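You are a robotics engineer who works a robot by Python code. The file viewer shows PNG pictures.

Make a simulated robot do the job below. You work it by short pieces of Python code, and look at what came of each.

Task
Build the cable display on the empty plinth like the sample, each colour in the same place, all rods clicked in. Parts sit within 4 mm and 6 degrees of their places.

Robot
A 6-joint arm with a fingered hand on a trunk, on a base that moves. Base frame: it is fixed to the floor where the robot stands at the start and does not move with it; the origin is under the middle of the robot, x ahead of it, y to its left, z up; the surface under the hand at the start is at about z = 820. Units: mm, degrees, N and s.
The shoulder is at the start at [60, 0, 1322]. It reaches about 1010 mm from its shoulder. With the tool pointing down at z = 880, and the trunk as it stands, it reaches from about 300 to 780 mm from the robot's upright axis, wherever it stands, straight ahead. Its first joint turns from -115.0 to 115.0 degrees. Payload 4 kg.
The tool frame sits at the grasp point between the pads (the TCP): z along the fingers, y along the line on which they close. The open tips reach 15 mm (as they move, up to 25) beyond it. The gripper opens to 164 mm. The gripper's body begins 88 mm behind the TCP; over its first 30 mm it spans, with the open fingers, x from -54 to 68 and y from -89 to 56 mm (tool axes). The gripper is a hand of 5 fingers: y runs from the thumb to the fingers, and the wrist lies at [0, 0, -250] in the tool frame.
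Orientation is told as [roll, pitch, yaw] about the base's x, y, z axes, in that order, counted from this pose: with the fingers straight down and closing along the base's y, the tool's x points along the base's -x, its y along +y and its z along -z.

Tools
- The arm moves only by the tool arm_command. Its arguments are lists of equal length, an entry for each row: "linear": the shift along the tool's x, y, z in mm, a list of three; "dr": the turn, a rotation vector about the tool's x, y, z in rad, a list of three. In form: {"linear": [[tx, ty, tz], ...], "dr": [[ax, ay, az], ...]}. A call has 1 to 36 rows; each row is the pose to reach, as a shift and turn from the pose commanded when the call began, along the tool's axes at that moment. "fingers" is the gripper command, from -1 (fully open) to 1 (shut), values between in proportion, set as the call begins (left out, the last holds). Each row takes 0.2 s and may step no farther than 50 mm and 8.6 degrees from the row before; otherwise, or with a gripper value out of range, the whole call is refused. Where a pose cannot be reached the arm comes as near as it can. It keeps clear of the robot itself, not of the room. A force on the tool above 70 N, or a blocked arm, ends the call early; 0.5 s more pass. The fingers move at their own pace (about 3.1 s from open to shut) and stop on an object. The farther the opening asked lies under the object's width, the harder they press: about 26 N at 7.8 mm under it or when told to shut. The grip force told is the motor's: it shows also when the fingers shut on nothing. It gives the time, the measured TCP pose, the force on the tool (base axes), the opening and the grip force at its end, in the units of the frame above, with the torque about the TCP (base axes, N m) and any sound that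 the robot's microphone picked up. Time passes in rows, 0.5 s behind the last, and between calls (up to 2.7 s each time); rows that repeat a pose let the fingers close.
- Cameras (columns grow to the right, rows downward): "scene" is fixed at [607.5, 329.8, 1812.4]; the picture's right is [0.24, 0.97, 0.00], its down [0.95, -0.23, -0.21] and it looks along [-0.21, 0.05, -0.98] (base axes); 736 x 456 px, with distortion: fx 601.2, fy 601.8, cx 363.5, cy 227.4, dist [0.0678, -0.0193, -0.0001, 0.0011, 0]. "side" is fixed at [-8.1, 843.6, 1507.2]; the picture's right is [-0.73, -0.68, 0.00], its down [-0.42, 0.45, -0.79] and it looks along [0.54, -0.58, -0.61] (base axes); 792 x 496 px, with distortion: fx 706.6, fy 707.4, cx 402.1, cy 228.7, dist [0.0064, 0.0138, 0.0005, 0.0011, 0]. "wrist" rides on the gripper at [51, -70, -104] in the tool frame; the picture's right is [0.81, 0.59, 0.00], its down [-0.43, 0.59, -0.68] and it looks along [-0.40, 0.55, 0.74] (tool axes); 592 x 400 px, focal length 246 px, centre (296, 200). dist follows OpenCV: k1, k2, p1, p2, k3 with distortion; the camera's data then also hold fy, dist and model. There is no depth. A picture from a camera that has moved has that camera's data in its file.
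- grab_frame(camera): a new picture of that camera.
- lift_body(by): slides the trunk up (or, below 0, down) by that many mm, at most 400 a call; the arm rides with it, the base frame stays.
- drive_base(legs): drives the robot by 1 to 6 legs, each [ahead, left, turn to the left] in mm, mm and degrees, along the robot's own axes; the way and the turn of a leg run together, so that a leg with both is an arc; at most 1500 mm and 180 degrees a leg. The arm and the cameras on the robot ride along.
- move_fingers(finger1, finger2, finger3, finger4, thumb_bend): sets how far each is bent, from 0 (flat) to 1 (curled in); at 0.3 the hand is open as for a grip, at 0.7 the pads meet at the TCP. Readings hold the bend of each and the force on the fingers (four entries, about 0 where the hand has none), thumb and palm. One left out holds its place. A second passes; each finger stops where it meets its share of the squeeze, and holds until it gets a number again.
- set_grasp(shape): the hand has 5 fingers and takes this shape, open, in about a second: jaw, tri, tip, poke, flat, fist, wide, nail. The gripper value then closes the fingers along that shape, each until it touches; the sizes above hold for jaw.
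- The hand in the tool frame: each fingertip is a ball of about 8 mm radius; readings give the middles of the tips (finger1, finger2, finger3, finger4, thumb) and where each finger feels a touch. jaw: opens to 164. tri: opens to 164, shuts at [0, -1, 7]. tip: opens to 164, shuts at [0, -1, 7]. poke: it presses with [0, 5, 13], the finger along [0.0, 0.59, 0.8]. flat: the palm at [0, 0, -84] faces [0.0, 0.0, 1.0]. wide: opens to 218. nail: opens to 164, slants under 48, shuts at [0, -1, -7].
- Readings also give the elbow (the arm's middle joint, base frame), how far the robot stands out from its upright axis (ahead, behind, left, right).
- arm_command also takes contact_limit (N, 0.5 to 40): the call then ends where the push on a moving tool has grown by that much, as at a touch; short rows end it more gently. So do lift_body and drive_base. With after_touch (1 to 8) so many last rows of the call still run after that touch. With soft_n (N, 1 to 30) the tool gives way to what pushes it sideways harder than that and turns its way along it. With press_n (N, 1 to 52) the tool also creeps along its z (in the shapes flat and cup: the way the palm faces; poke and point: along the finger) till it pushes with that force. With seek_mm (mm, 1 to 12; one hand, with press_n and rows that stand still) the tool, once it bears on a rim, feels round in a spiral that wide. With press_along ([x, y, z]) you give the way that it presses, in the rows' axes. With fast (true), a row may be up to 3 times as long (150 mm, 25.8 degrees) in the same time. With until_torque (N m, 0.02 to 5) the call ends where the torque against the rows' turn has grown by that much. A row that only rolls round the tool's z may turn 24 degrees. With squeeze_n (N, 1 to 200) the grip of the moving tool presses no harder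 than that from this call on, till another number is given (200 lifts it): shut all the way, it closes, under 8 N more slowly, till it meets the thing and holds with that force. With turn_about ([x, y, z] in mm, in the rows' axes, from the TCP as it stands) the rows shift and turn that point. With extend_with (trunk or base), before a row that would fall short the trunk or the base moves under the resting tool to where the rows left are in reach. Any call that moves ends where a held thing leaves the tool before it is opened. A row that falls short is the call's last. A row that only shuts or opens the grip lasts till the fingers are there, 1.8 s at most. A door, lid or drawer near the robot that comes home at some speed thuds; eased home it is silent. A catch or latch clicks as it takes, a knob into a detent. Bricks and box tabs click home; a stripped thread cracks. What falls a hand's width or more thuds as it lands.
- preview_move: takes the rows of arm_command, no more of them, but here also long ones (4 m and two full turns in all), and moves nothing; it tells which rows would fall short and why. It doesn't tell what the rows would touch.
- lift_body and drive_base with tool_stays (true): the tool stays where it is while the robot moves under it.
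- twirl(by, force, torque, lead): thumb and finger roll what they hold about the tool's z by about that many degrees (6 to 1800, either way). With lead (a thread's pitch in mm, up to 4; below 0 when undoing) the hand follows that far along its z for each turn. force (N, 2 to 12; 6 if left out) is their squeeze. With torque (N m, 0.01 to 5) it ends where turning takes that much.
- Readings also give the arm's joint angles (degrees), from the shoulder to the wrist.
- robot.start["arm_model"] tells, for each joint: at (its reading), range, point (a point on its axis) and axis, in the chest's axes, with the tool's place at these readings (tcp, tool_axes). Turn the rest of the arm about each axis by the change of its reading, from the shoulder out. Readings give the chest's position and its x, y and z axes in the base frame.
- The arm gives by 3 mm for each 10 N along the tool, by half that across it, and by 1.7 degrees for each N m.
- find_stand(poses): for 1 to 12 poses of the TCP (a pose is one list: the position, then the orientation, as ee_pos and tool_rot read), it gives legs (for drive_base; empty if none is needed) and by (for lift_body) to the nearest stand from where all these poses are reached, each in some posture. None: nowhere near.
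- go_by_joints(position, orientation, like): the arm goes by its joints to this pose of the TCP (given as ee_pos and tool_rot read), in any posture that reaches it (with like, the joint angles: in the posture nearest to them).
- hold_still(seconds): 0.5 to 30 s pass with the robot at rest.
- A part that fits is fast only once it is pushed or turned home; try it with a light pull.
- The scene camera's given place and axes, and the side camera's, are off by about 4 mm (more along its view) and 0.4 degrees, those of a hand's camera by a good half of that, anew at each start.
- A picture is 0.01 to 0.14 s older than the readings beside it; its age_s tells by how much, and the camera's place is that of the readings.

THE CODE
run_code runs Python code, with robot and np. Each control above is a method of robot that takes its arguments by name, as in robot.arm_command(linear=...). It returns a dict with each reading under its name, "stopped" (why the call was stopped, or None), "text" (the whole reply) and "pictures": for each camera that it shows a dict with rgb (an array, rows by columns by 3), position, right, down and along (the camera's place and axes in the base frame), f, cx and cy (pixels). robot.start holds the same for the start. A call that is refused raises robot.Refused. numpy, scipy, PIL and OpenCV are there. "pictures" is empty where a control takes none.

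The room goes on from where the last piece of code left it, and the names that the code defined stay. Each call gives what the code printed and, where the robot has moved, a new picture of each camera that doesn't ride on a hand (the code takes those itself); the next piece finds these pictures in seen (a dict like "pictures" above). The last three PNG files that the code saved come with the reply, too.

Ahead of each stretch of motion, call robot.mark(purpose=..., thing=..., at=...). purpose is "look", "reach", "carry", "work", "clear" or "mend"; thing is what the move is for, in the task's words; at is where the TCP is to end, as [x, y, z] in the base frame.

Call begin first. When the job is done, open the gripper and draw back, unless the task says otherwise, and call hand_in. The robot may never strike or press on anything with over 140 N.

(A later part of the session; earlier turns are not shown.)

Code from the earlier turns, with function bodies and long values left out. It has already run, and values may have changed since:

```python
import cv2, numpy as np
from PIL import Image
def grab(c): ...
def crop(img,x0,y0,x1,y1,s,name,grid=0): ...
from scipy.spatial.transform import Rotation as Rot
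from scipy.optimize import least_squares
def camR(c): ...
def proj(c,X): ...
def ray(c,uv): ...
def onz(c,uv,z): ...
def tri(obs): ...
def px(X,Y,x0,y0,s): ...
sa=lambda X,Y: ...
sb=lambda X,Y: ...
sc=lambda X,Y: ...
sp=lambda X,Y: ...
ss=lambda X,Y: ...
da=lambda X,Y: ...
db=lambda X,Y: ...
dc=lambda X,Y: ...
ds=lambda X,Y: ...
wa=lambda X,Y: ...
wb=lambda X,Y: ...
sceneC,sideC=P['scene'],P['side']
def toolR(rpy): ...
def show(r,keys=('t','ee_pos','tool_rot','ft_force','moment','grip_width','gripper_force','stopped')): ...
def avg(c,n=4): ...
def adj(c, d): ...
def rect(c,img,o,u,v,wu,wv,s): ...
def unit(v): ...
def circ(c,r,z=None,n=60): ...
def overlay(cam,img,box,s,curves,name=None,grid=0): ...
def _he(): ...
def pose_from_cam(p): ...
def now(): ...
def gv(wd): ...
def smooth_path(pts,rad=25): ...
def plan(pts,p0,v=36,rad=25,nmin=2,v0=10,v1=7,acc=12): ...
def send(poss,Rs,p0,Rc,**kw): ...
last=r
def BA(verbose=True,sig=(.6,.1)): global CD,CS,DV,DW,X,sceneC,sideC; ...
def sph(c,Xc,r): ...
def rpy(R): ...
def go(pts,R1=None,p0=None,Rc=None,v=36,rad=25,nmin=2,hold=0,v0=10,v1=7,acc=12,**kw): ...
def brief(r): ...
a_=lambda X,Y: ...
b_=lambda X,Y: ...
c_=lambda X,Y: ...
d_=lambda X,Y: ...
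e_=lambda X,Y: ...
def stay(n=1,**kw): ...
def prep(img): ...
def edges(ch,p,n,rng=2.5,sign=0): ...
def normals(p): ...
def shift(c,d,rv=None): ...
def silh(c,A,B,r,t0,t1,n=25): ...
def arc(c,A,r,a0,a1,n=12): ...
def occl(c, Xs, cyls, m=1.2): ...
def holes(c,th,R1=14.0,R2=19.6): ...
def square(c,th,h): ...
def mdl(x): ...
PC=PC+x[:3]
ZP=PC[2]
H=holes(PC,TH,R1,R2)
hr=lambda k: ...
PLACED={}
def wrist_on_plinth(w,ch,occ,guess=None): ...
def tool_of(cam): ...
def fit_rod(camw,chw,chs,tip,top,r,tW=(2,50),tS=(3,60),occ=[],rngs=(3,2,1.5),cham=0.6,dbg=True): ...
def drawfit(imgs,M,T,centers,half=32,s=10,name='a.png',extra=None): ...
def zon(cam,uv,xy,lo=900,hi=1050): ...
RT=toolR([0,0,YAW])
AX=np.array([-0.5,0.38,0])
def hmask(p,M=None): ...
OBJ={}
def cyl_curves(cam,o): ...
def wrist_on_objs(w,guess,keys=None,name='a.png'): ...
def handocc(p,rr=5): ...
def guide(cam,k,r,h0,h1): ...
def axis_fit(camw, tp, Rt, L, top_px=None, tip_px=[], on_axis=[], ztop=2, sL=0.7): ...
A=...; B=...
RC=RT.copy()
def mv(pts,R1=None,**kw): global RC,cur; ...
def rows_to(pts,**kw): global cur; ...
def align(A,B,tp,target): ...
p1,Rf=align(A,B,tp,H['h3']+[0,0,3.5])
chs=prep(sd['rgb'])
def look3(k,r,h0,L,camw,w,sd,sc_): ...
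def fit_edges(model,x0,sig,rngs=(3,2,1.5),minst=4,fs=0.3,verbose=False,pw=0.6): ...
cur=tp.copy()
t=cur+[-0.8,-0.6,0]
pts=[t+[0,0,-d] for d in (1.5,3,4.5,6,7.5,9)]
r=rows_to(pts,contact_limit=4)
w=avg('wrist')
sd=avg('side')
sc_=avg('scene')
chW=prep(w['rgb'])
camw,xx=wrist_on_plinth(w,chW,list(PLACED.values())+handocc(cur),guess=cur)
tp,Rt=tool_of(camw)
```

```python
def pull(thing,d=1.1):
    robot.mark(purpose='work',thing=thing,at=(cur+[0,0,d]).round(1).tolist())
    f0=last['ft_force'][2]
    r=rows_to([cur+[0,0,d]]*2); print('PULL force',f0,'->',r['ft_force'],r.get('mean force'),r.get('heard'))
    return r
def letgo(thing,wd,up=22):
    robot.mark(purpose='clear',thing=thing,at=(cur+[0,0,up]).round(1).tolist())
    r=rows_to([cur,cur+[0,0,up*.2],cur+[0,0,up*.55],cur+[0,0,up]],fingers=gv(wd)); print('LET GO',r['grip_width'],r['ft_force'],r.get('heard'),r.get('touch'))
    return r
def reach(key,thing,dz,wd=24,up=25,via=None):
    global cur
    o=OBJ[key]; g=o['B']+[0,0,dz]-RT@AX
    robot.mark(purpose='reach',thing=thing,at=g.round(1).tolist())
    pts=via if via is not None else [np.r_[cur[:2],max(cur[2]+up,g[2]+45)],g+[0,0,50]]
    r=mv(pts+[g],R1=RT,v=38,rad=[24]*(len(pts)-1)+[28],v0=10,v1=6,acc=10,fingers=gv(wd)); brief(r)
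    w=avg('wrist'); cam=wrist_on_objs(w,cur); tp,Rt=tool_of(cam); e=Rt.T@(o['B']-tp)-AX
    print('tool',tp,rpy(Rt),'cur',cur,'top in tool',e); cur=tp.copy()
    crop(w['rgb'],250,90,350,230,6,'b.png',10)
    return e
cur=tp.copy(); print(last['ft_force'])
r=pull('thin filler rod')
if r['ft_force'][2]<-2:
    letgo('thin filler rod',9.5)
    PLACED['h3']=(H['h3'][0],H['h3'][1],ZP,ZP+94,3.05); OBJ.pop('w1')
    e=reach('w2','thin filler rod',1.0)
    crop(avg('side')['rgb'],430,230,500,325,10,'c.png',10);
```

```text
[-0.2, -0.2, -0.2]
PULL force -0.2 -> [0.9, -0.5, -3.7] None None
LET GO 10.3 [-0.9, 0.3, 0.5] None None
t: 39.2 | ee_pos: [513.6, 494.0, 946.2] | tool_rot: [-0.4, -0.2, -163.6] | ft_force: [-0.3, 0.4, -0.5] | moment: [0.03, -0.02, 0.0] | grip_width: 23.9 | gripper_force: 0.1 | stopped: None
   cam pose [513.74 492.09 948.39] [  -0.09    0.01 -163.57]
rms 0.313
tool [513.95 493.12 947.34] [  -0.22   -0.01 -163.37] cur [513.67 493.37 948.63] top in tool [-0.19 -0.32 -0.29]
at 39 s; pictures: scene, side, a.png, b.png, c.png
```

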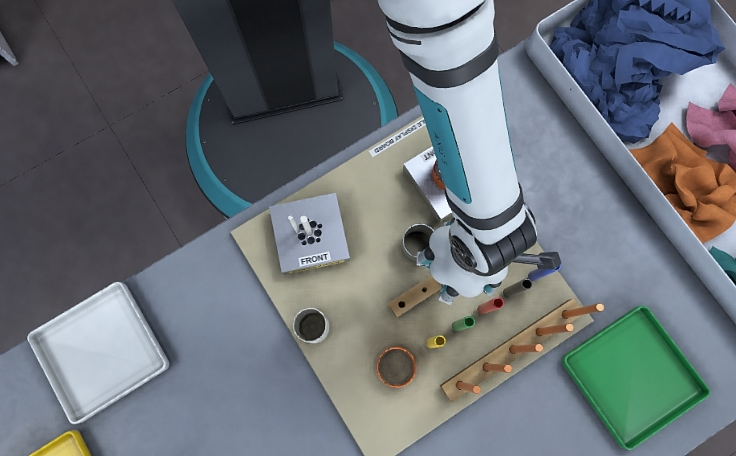

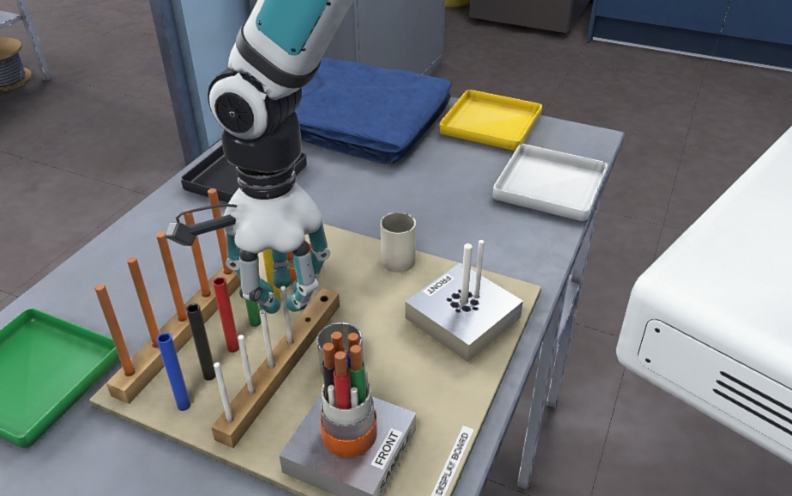

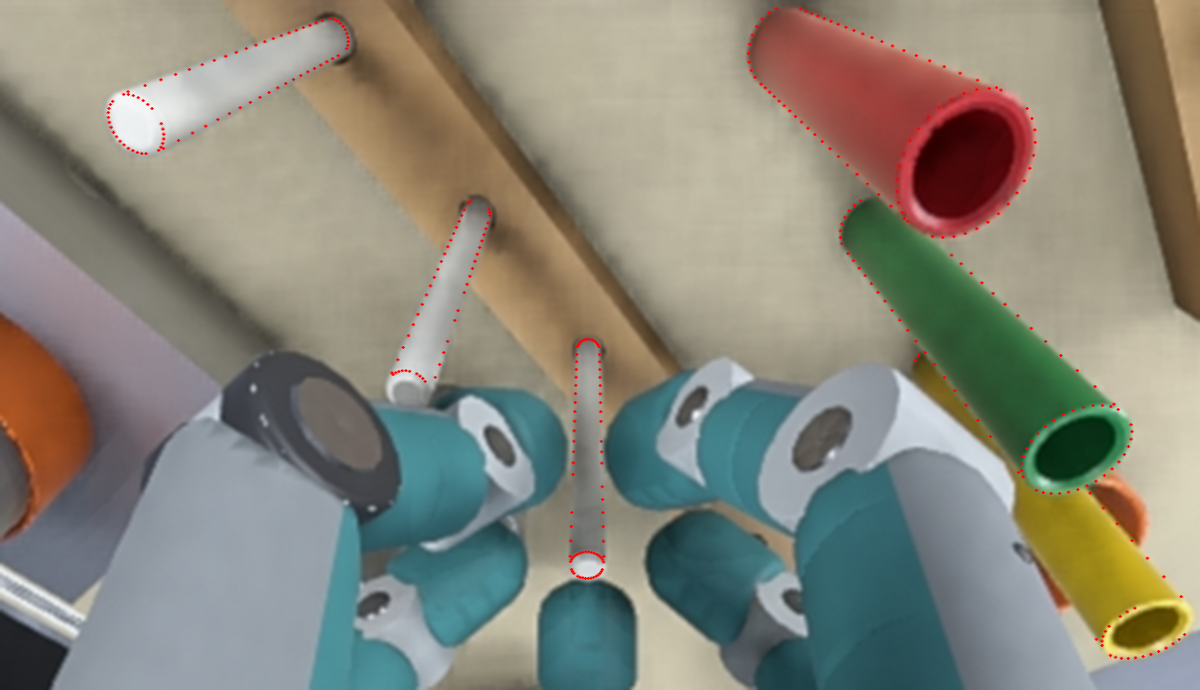

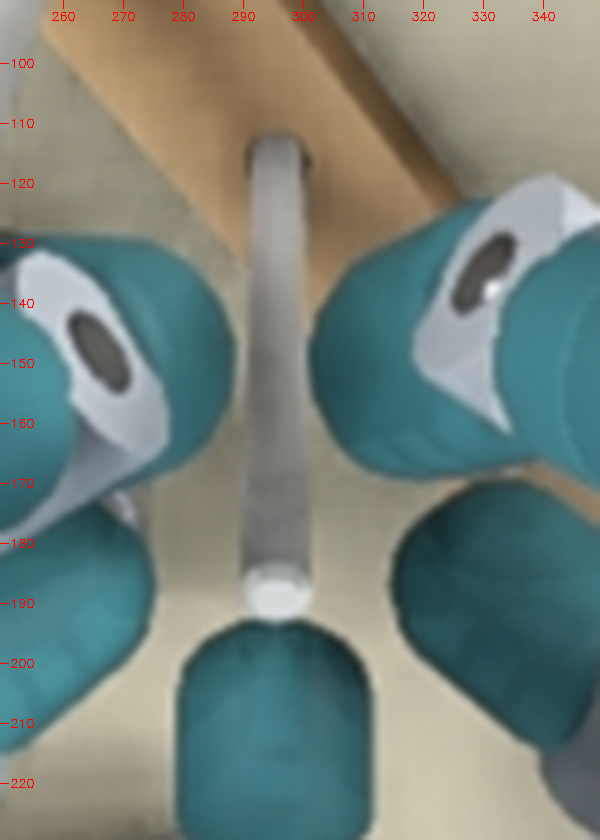

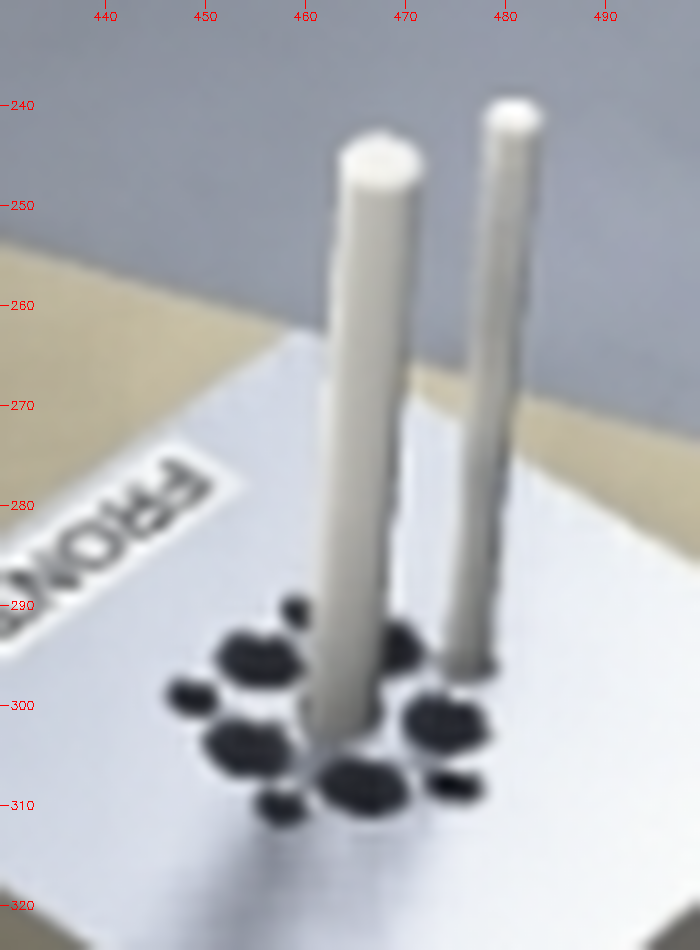

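```python
def grip(thing,e,ztop,sq):
    d=RC@np.array([e[0],e[1],e[2]-ztop])
    robot.mark(purpose='reach',thing=thing,at=(cur+d).round(1).tolist())
    if np.hypot(*d[:2])>0.9 or abs(d[2])>1.0: rows_to([cur+d])
    r=stay(1,fingers=1,squeeze_n=sq); print('GRIP',r['grip_width'],r['gripper_force'],r['finger forces'],r['fingertips'],r['ft_force'])
    return r
def sense(rr=5):
    global w,sd,sc_,chW,chs,camw,tp,Rt
    w=avg('wrist'); sd=avg('side'); sc_=avg('scene'); chW=prep(w['rgb']); chs=prep(sd['rgb'])
    camw,xx=wrist_on_plinth(w,chW,list(PLACED.values())+handocc(cur,rr),guess=cur); tp,Rt=tool_of(camw); print('tool',tp,rpy(Rt),'cur',cur)
r=grip('thin filler rod',e,2.0,10)
k='h4'
hov=np.r_[H[k][:2],ZP+112+6]-RT@AX
robot.mark(purpose='carry',thing='thin filler rod',at=hov.round(1).tolist())
r=mv([cur+[0,0,62],np.r_[H[k][:2]+[30,12],1003],hov+[0,0,6],hov],rad=[28,22,5],v=34,v0=8,v1=5,acc=8); brief(r); print(r['fingertips'],r['finger forces'])
sense(); look3(k,3.05,tp[2]-112-ZP,110,camw,w,sd,sc_)
```

```text
GRIP 0.1 10.2 [8.7, 11.4, 9.7, 11.0, 11.6, 0.0] [[8.2, -3.4, 7.5], [5.3, 7.1, 10.0], [-5.5, 7.0, 6.9], [-8.8, -3.2, 7.6], [-0.4, -8.0, 5.9]] [0.7, -0.4, 0.1]
t: 44.2 | ee_pos: [409.8, 282.9, 983.1] | tool_rot: [-0.4, -0.1, -163.6] | ft_force: [-0.3, 0.1, -0.4] | moment: [0.02, 0.01, -0.01] | grip_width: 0.1 | gripper_force: 10.0 | stopped: None
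   touch : [[3.6, -1.9, 7.4], [2.0, 2.1, 9.4], [-3.2, 3.2, 7.0], [-3.4, -0.9, 7.8], [-0.8, -4.0, 5.7]]
   cam pose [410.52 282.79 984.44] [  -0.24   -0.03 -163.49]
[[8.8, -2.0, 8.0], [5.3, 7.1, 10.0], [-6.3, 7.6, 6.7], [-8.8, -3.2, 7.6], [-0.4, -8.0, 5.9]] [8.9, 10.6, 10.3, 9.5, 11.0, 0.0]
tool [410.55 282.7  985.36] [  -0.23   -0.03 -163.49] cur [410.46 283.61 984.65]
at 44 s; pictures: scene, side, a.png, b.png, c.png
```

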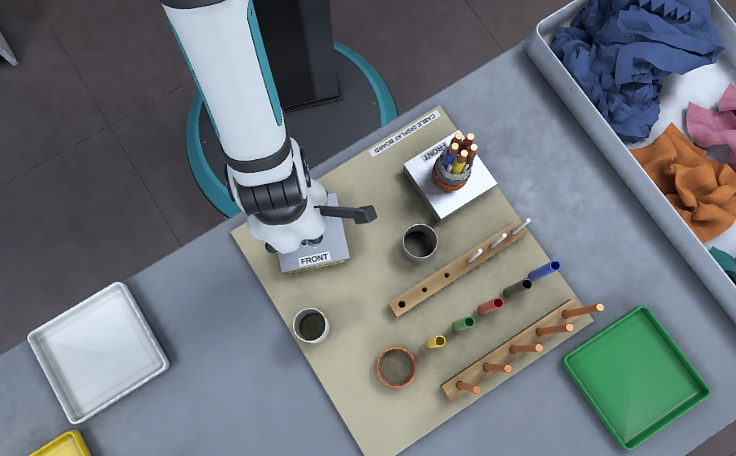

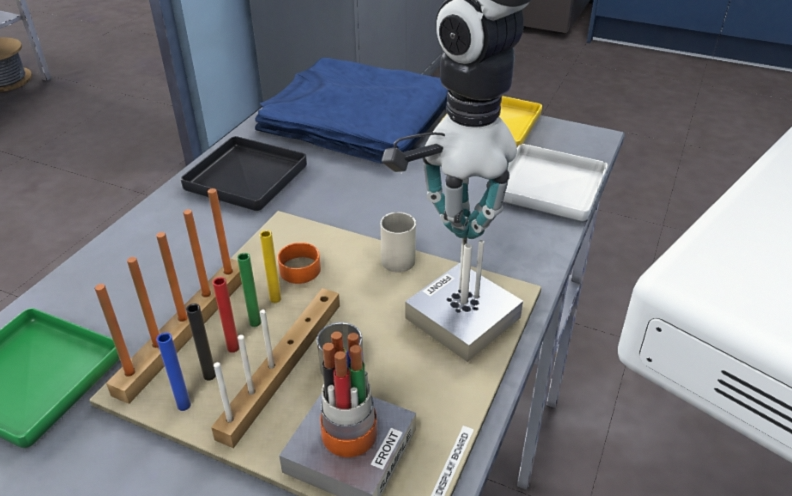

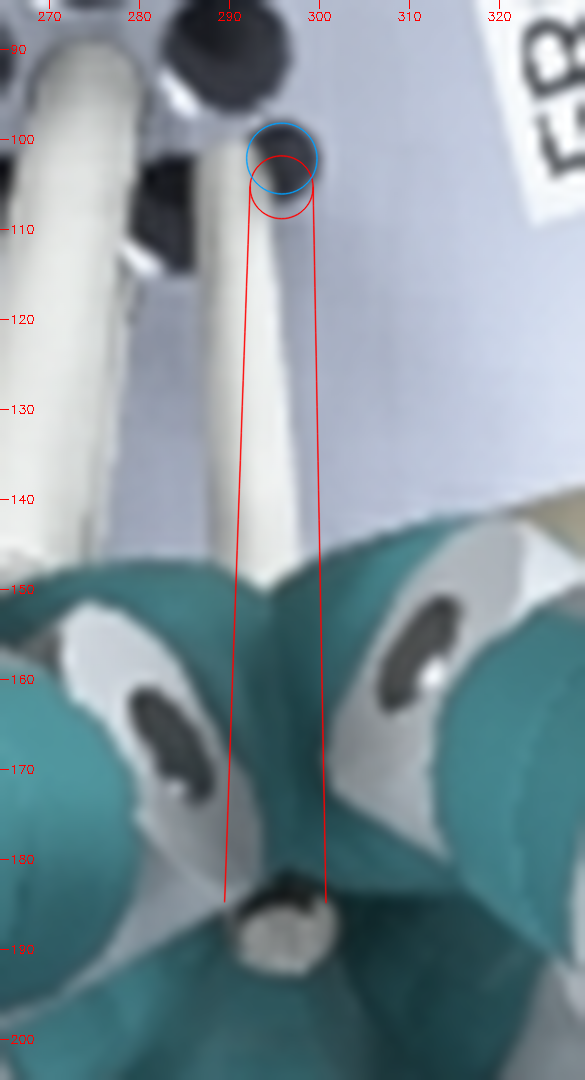

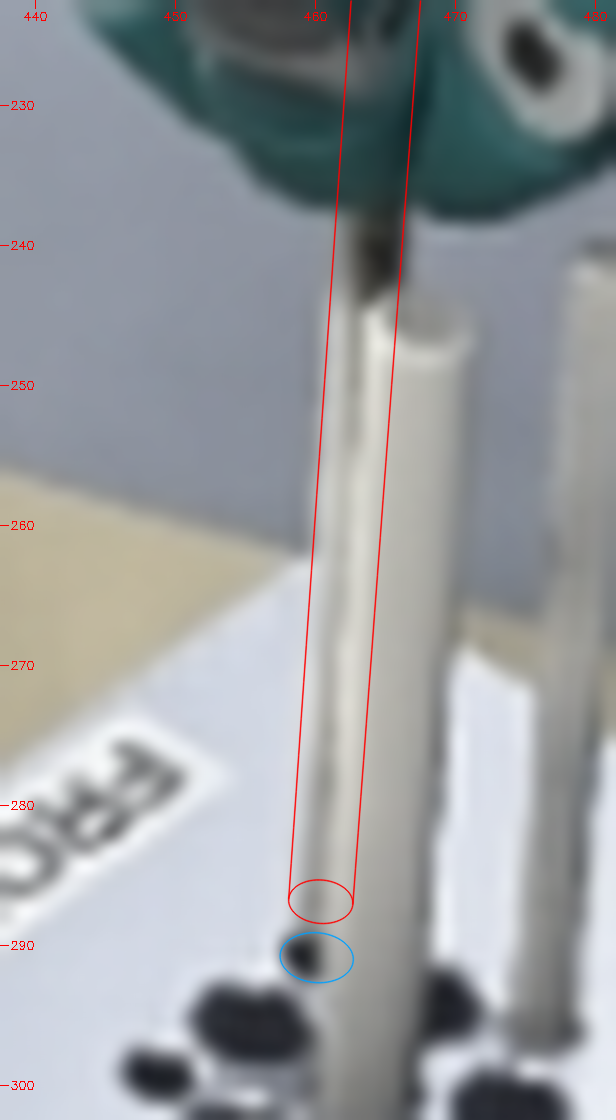

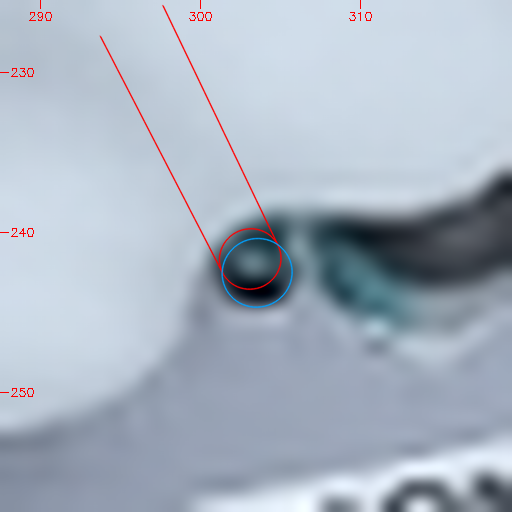

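```python
A,B=axis_fit(camw,tp,Rt,110,(295.9,189.0),[(camw,(289.5,103.0),.3)],[(camw,(292.8,140),.25),(sideC,(459.5+2.3,262),.4),(sideC,(460.8+2.4,245),.4)],ztop=0)
print('tip-hole',A-H[k],'top-hole',B-H[k],'top in tool',Rt.T@(B-tp))
cur=tp.copy(); ZT=np.linalg.norm(A-tp)
p1,Rf=align(A,B,tp,H[k]+[0,0,3.5]); print(p1-cur,ZT)
robot.mark(purpose='carry',thing='thin filler rod',at=p1.round(1).tolist())
r=mv([p1],R1=Rf@RC,nmin=2); brief(r)
sense(); look3(k,3.05,tp[2]-ZT-ZP,110,camw,w,sd,sc_)
```

```text
res [-0.34  0.55 -0.41 -0.86  0.67 -0.1   0.98 -0.37 -1.14 -0.93 -0.49] sd [0.24 0.35 0.8  0.2  0.43 0.55]
tip-hole [-3.64  4.96 10.19] top-hole [  0.42  -0.47 119.74] top in tool [-0.06  0.05 -1.04]
[-0.38  0.42 -6.48] 108.72403851299748
t: 45.0 | ee_pos: [408.1, 283.3, 977.4] | tool_rot: [2.9, 1.1, -163.5] | ft_force: [0.6, 0.1, 0.6] | moment: [-0.04, -0.01, -0.01] | grip_width: 0.3 | gripper_force: 10.4 | stopped: None
   touch : [[2.4, -0.9, 7.2], [1.1, 2.5, 7.6], [-2.8, 3.1, 6.5], [-3.5, -1.1, 8.1], [-0.9, -2.2, 5.9]]
   cam pose [408.54 283.36 978.96] [   2.95    1.13 -163.6 ]
tool [409.16 282.92 979.13] [   2.96    1.13 -163.59] cur [410.17 283.12 978.87]
at 45 s; pictures: scene, side, a.png, b.png, c.png
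```

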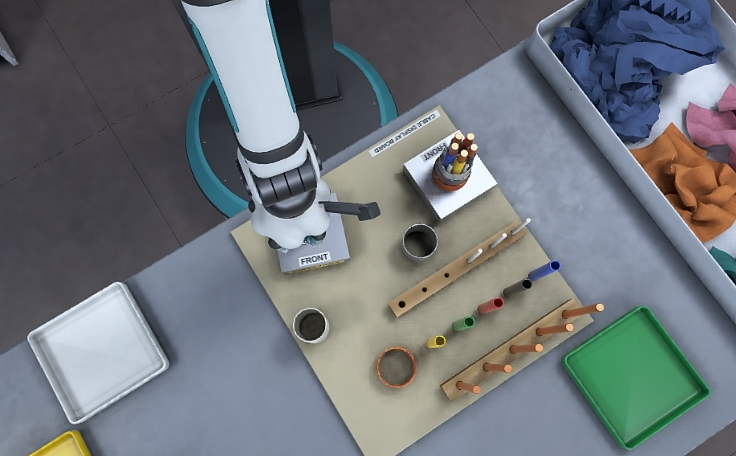

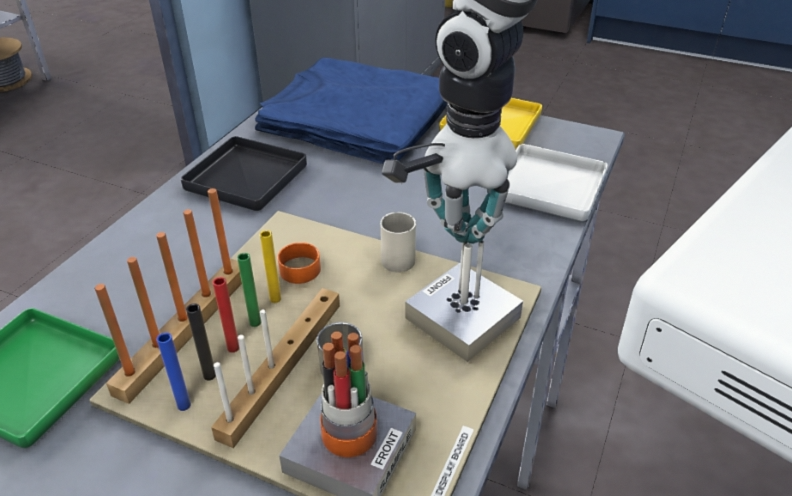

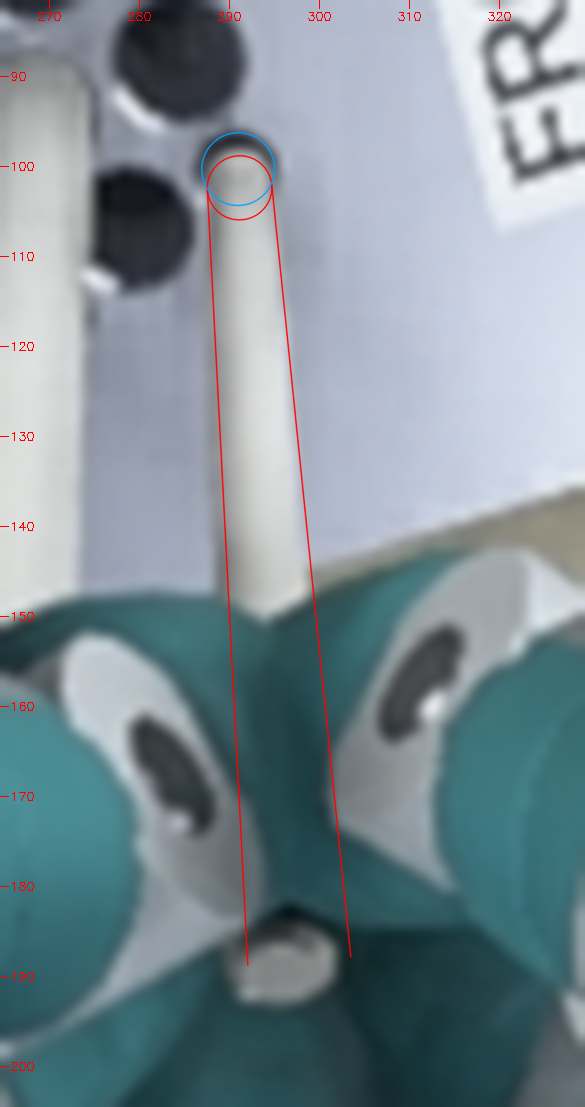

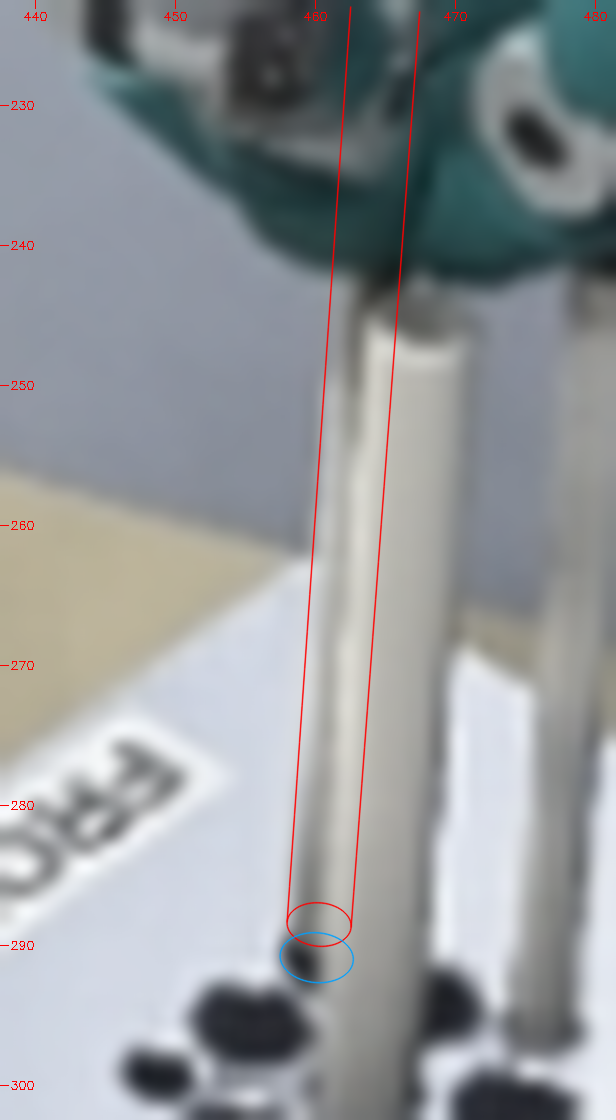

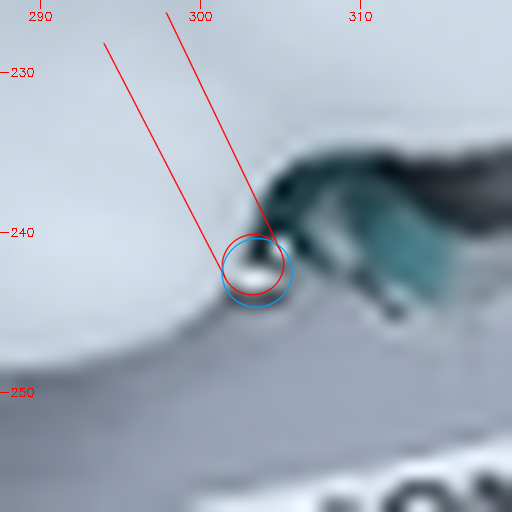

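```python
def insert(k,thing,corr,h,out=1.2,lim=4,depth=16):
    global cur
    cur=tp.copy(); o=unit(H[k]-PC)*out
    t=cur+np.r_[corr,0]
    ds=[1]+list(np.arange(3,h+depth+3.6,1.8))
    pts=[t+[0,0,-d]+o*np.clip((d-h-5)/4,0,1) for d in ds]
    robot.mark(purpose='work',thing=thing,at=(t+[0,0,-h-depth]).round(1).tolist())
    z0=cur[2]; r=rows_to(pts,contact_limit=lim); brief(r); print(r['finger forces'])
    sense(); print('went down',z0-tp[2],'of',h+depth); cur=tp.copy()
    return r
FW=np.array([-0.334,-0.943]); RG=np.array([0.943,-0.334])
r=insert(k,'thin filler rod',0.6*FW,tp[2]-ZT-ZP)
look3(k,3.05,0,94,camw,w,sd,sc_)
```

```text
STOPPED stopped in row 13: the force on the tool changed by as much as was asked; the commanded pose now lies on the row's line, as far along as the tool got
t: 48.1 | ee_pos: [410.0, 283.5, 961.5] | tool_rot: [2.9, 0.9, -163.5] | ft_force: [1.1, 0.5, 0.7] | moment: [-0.03, -0.01, -0.03] | grip_width: 0.6 | gripper_force: 9.7 | stopped: stopped in row 13: the force on the tool changed by as much as was asked; the commanded pose now lies on the row's line, as far along as the tool got
   touch : [[3.0, -0.6, 6.7], [1.0, 4.1, 7.8], [-2.4, 4.1, 7.0], [-7.7, -3.1, 5.8], [-1.1, -1.7, 5.5]]
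   stopped in row 13 : the force on the tool changed by as much as was asked; the commanded pose now lies on the row's line, as far along as the tool got
   cam pose [410.55 282.65 961.31] [   2.93    1.15 -163.47]
[9.8, 9.9, 12.1, 14.5, 10.9, 0.0]
tool [410.8 283.  962.4] [   2.93    1.16 -163.48] cur [409.91 281.63 961.99]
went down 16.72851955295971 of 19.759684036052136
at 48 s; pictures: scene, side, a.png, b.png, c.png
```

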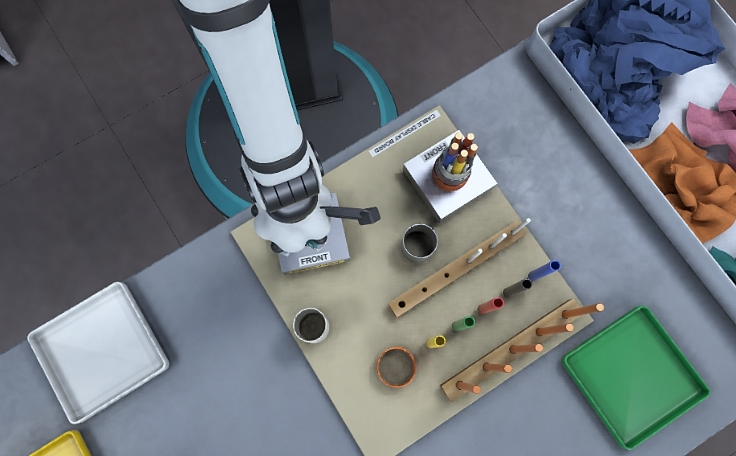

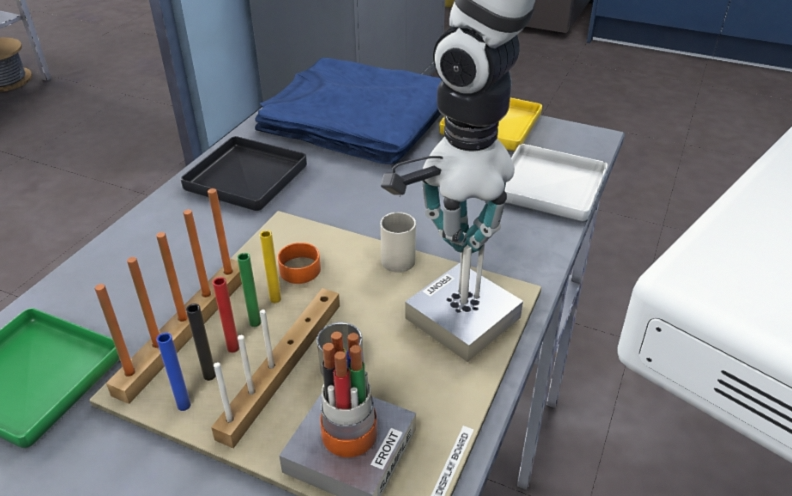

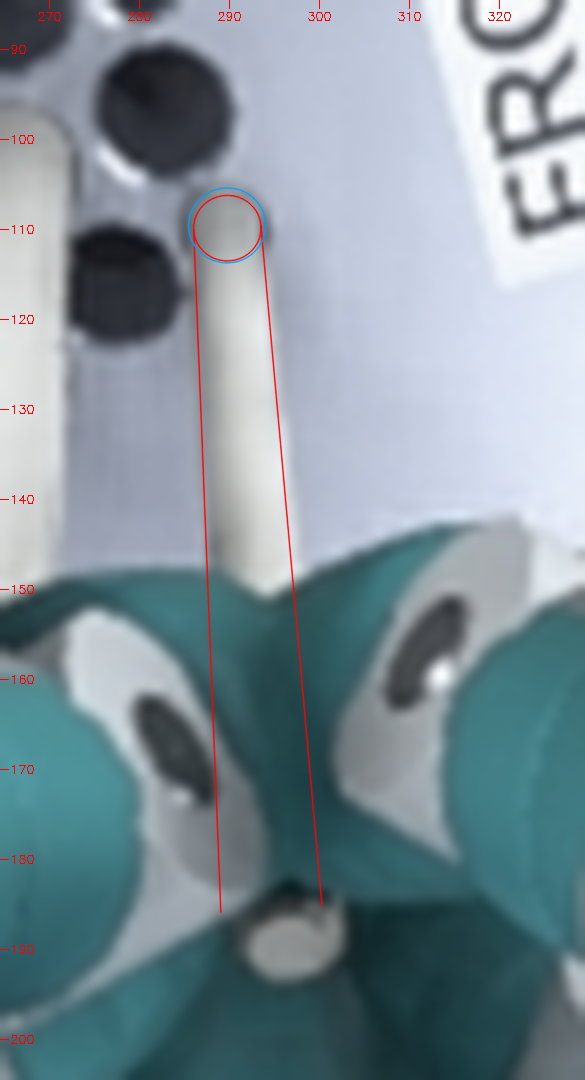

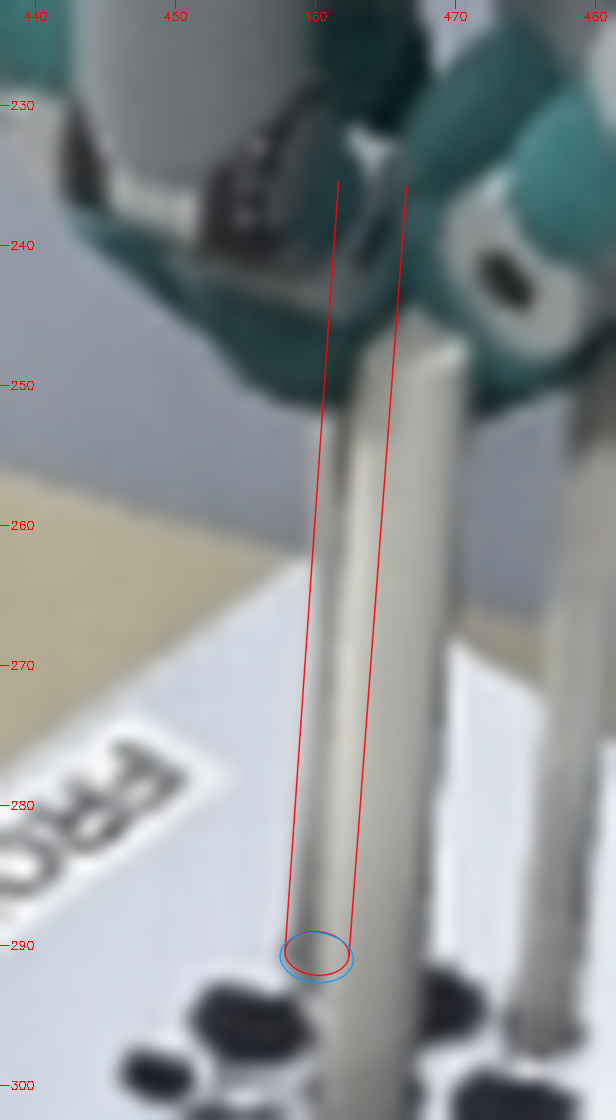

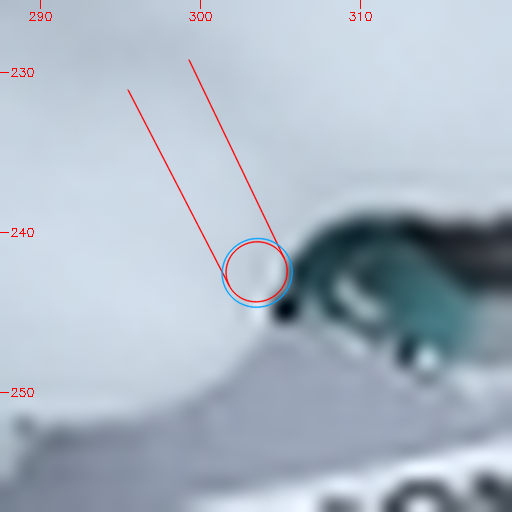

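```python
o=unit(H[k]-PC)
up=cur+[0,0,16.5]
robot.mark(purpose='work',thing='thin filler rod',at=up.round(1).tolist())
pts=[cur,cur+[0,0,3],cur+[0,0,9],up]; rv=Rot.from_matrix(RC.T@RT).as_rotvec()
r=send(pts,[RC@Rot.from_rotvec(rv*f).as_matrix() for f in (0,0.1,.5,1)],cur,RC,fingers=gv(9.5),squeeze_n=200); cur=up; RC=RT; brief(r)
sense(); look3(k,3.05,0,94,camw,w,sd,sc_)
```

```text
t: 50.2 | ee_pos: [408.4, 285.1, 975.9] | tool_rot: [-0.2, 0.0, -163.8] | ft_force: [-0.6, -0.2, -0.6] | moment: [0.03, 0.02, -0.02] | grip_width: 8.6 | gripper_force: 0.0 | stopped: None
   cam pose [409.53 284.12 976.65] [   0.05    0.01 -163.5 ]
tool [409.9  283.53 978.12] [   0.05    0.02 -163.49] cur [410.8 283.  978.9]
at 50 s; pictures: scene, side, a.png, b.png, c.png
```

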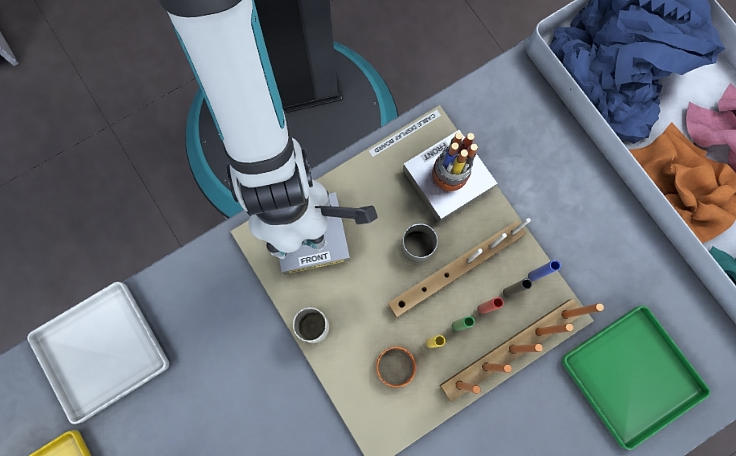

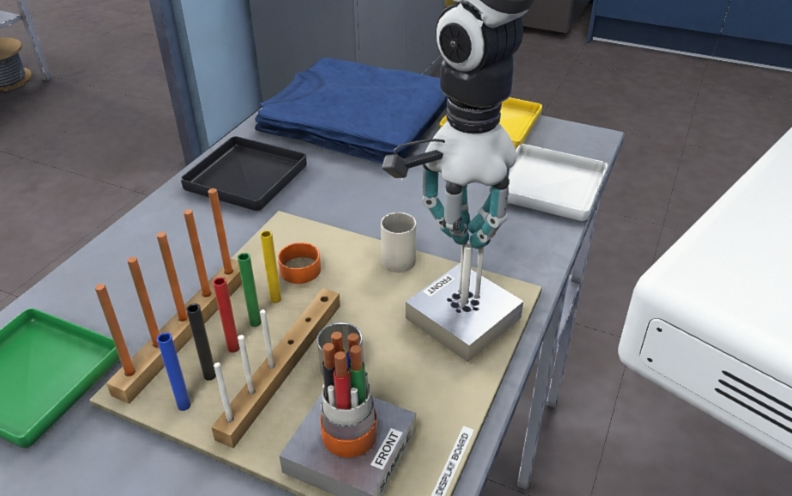

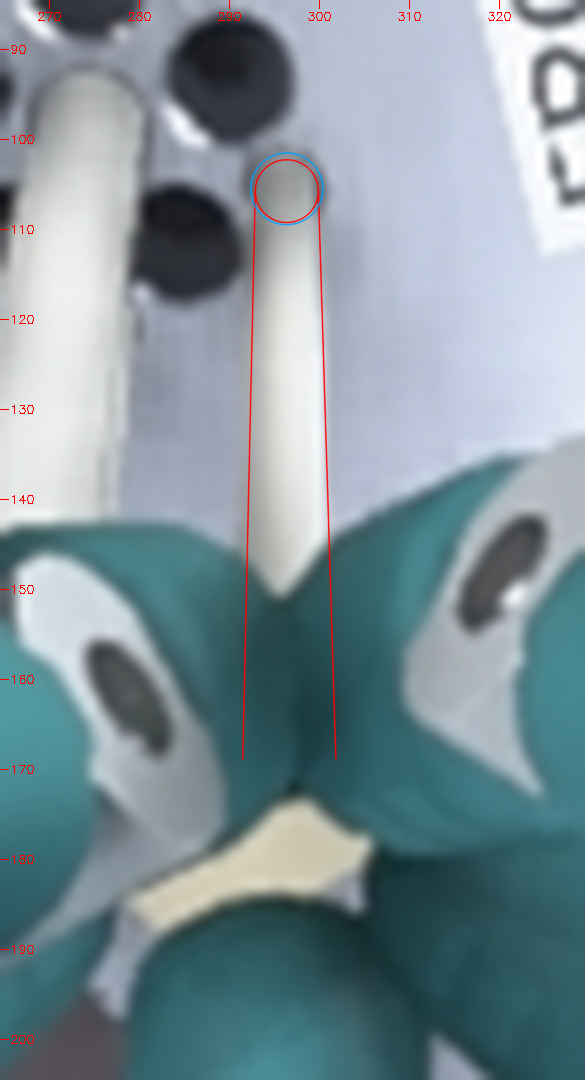

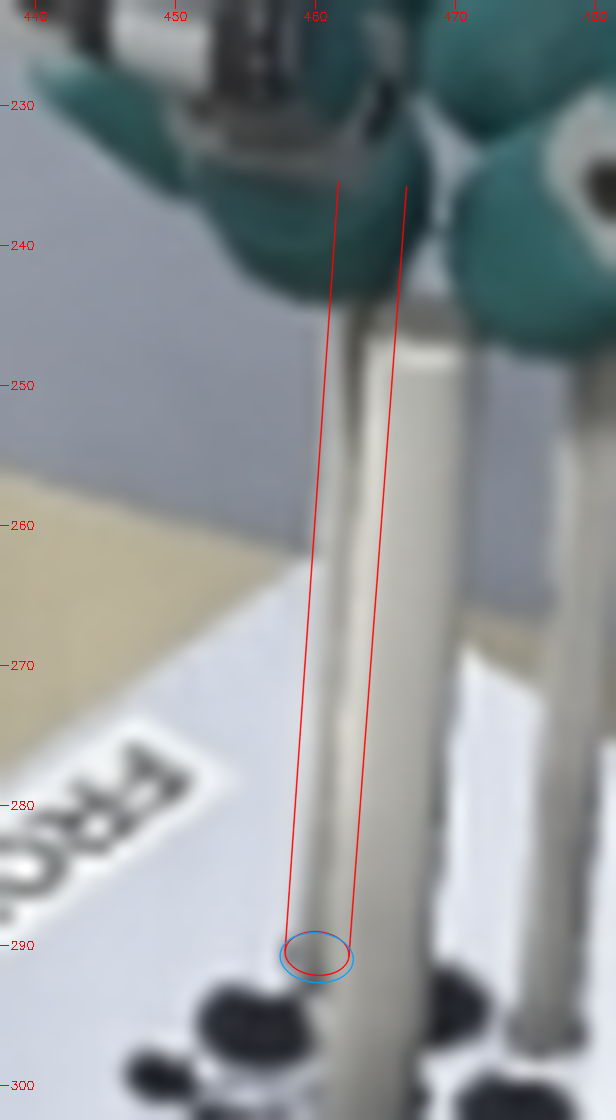

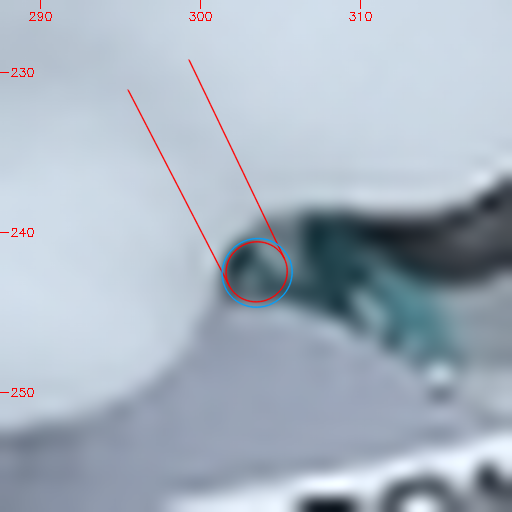

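```python
def press(k,thing,ztop,off=6.0,lim=6,dmax=10):
    global cur
    o=unit(H[k]-PC); t=np.r_[(H[k]+o*off-RT@AX)[:2],cur[2]]
    robot.mark(purpose='work',thing=thing,at=np.r_[t[:2],ztop+13].round(1).tolist())
    pts=[(cur+t)/2,t]+[t+[0,0,-d] for d in np.arange(1.5,dmax+.1,1.5)]
    r=rows_to(pts,contact_limit=lim,fingers=1); brief(r); print(r['finger forces'],r['fingertips'])
    sense(); cur=tp.copy(); print('tool over seated top',tp[2]-ztop)
    return r
cur=tp.copy()
r=press(k,'thin filler rod',ZP+94)
look3(k,3.05,0,94,camw,w,sd,sc_)
```

```text
STOPPED stopped in row 7: the force on the tool changed by as much as was asked; the commanded pose now lies on the row's line, as far along as the tool got
t: 52.0 | ee_pos: [413.6, 278.0, 974.5] | tool_rot: [-0.2, -0.1, -163.7] | ft_force: [-1.7, -0.2, 3.3] | moment: [0.0, 0.04, 0.02] | grip_width: 0.0 | gripper_force: 4.9 | stopped: stopped in row 7: the force on the tool changed by as much as was asked; the commanded pose now lies on the row's line, as far along as the tool got
   heard : snap
   stopped in row 7 : the force on the tool changed by as much as was asked; the commanded pose now lies on the row's line, as far along as the tool got
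   cam pose [414.77 279.48 975.87] [  -0.02    0.01 -163.58]
[0.0, 0.1, 0.0, 0.0, 0.1, 0.0] [[9.7, -3.2, 9.4], [5.2, 6.5, 10.5], [-5.3, 7.9, 8.6], [-8.3, -3.3, 10.9], [0.0, -7.1, 7.1]]
tool [415.55 278.33 977.11] [  -0.01    0.01 -163.56] cur [415.22 279.96 975.92]
tool over seated top 16.458808035833613
at 52 s; pictures: scene, side, a.png, b.png, c.png
```

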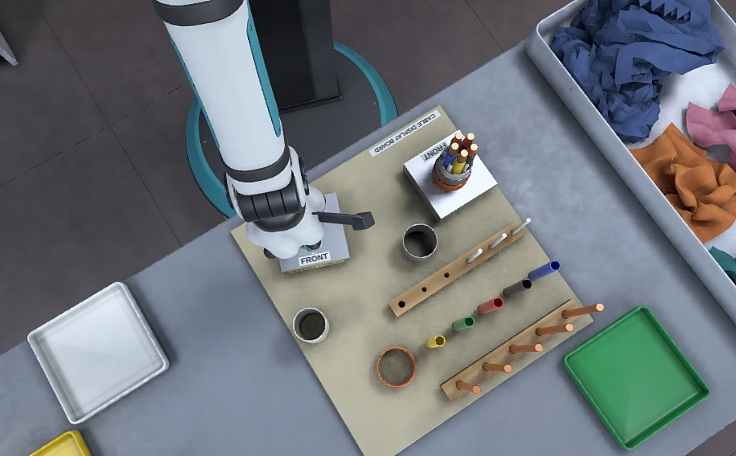

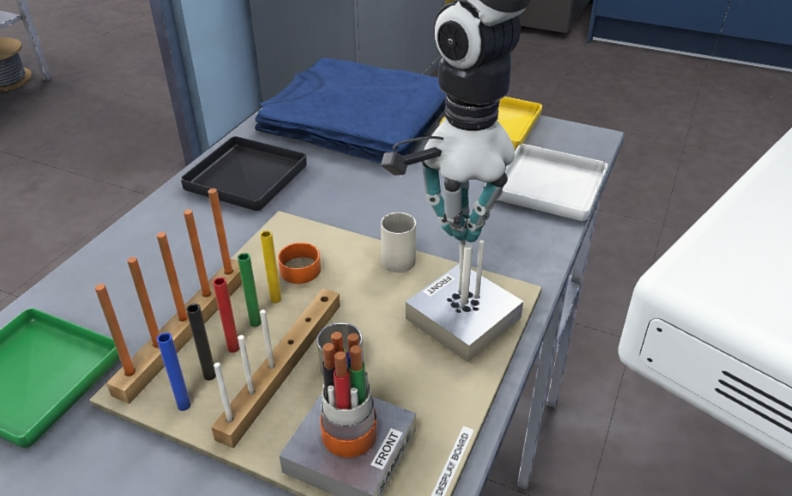

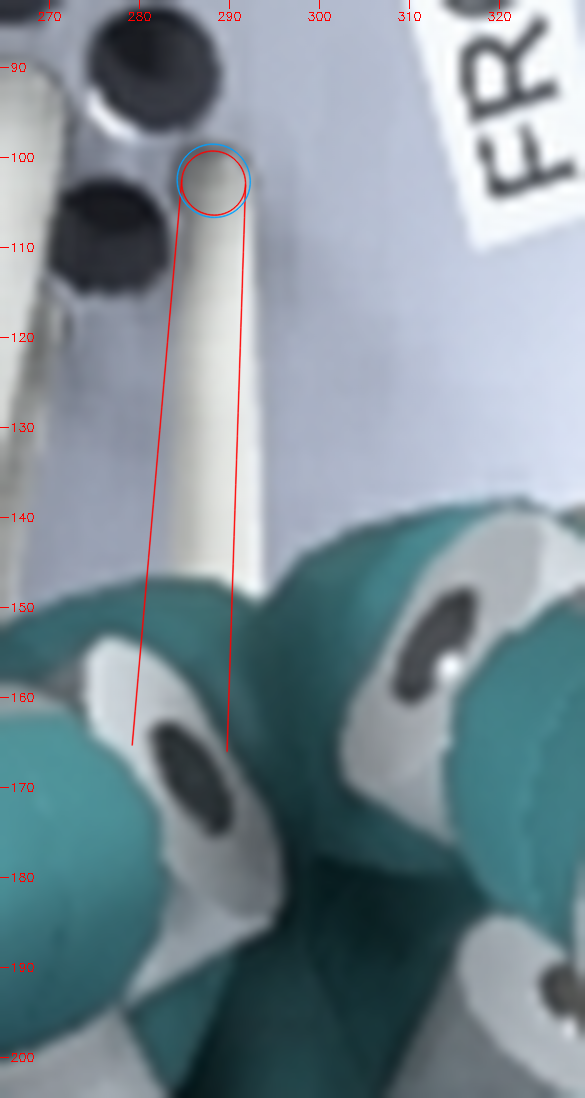

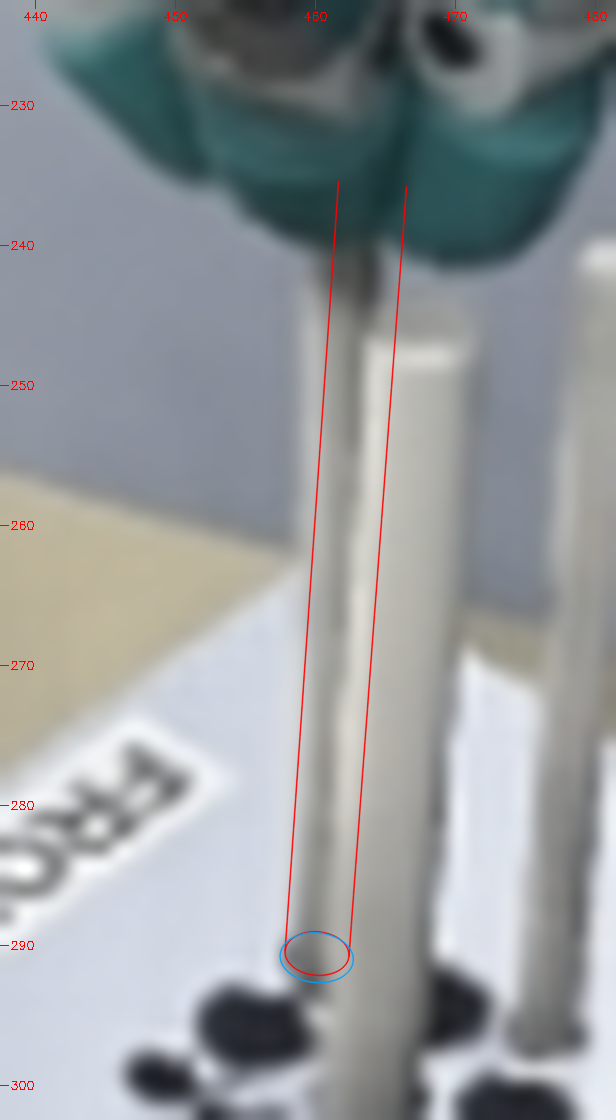

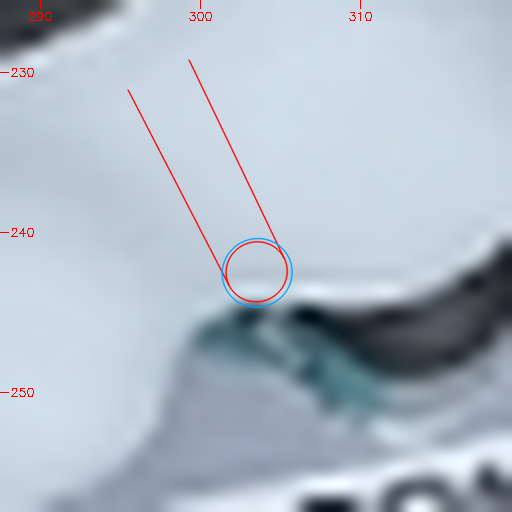

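```python
PLACED[k]=(H[k][0],H[k][1],ZP,ZP+94,3.05); OBJ.pop('w2')
e=reach('w3','thin filler rod',3.0,up=22)
def plinthview(name='c.png',ks=None):
    sd=avg('side'); sc=avg('scene')
    cur_=[(circ(np.array([p[0],p[1],p[3]]),p[4]),(255,0,0)) for kk,p in PLACED.items()]
    a=overlay(sideC,sd['rgb'],(432,195,502,325),7,cur_); b=overlay(sceneC,sc['rgb'],(275,193,335,258),14,cur_)
    Image.fromarray(np.hstack([a,b])).save(name)
plinthview()
```

```text
t: 54.9 | ee_pos: [500.6, 535.3, 949.2] | tool_rot: [-0.1, 0.0, -163.7] | ft_force: [0.5, -0.5, -0.5] | moment: [0.02, -0.01, -0.03] | grip_width: 23.7 | gripper_force: 0.0 | stopped: None
   cam pose [501.85 535.38 949.9 ] [   0.07   -0.02 -163.52]
rms 0.313
tool [501.   534.75 950.19] [  -0.11   -0.11 -163.36] cur [499.92 534.   950.69] top in tool [-1.25  0.41  2.5 ]
at 55 s; pictures: scene, side, a.png, b.png, c.png
```

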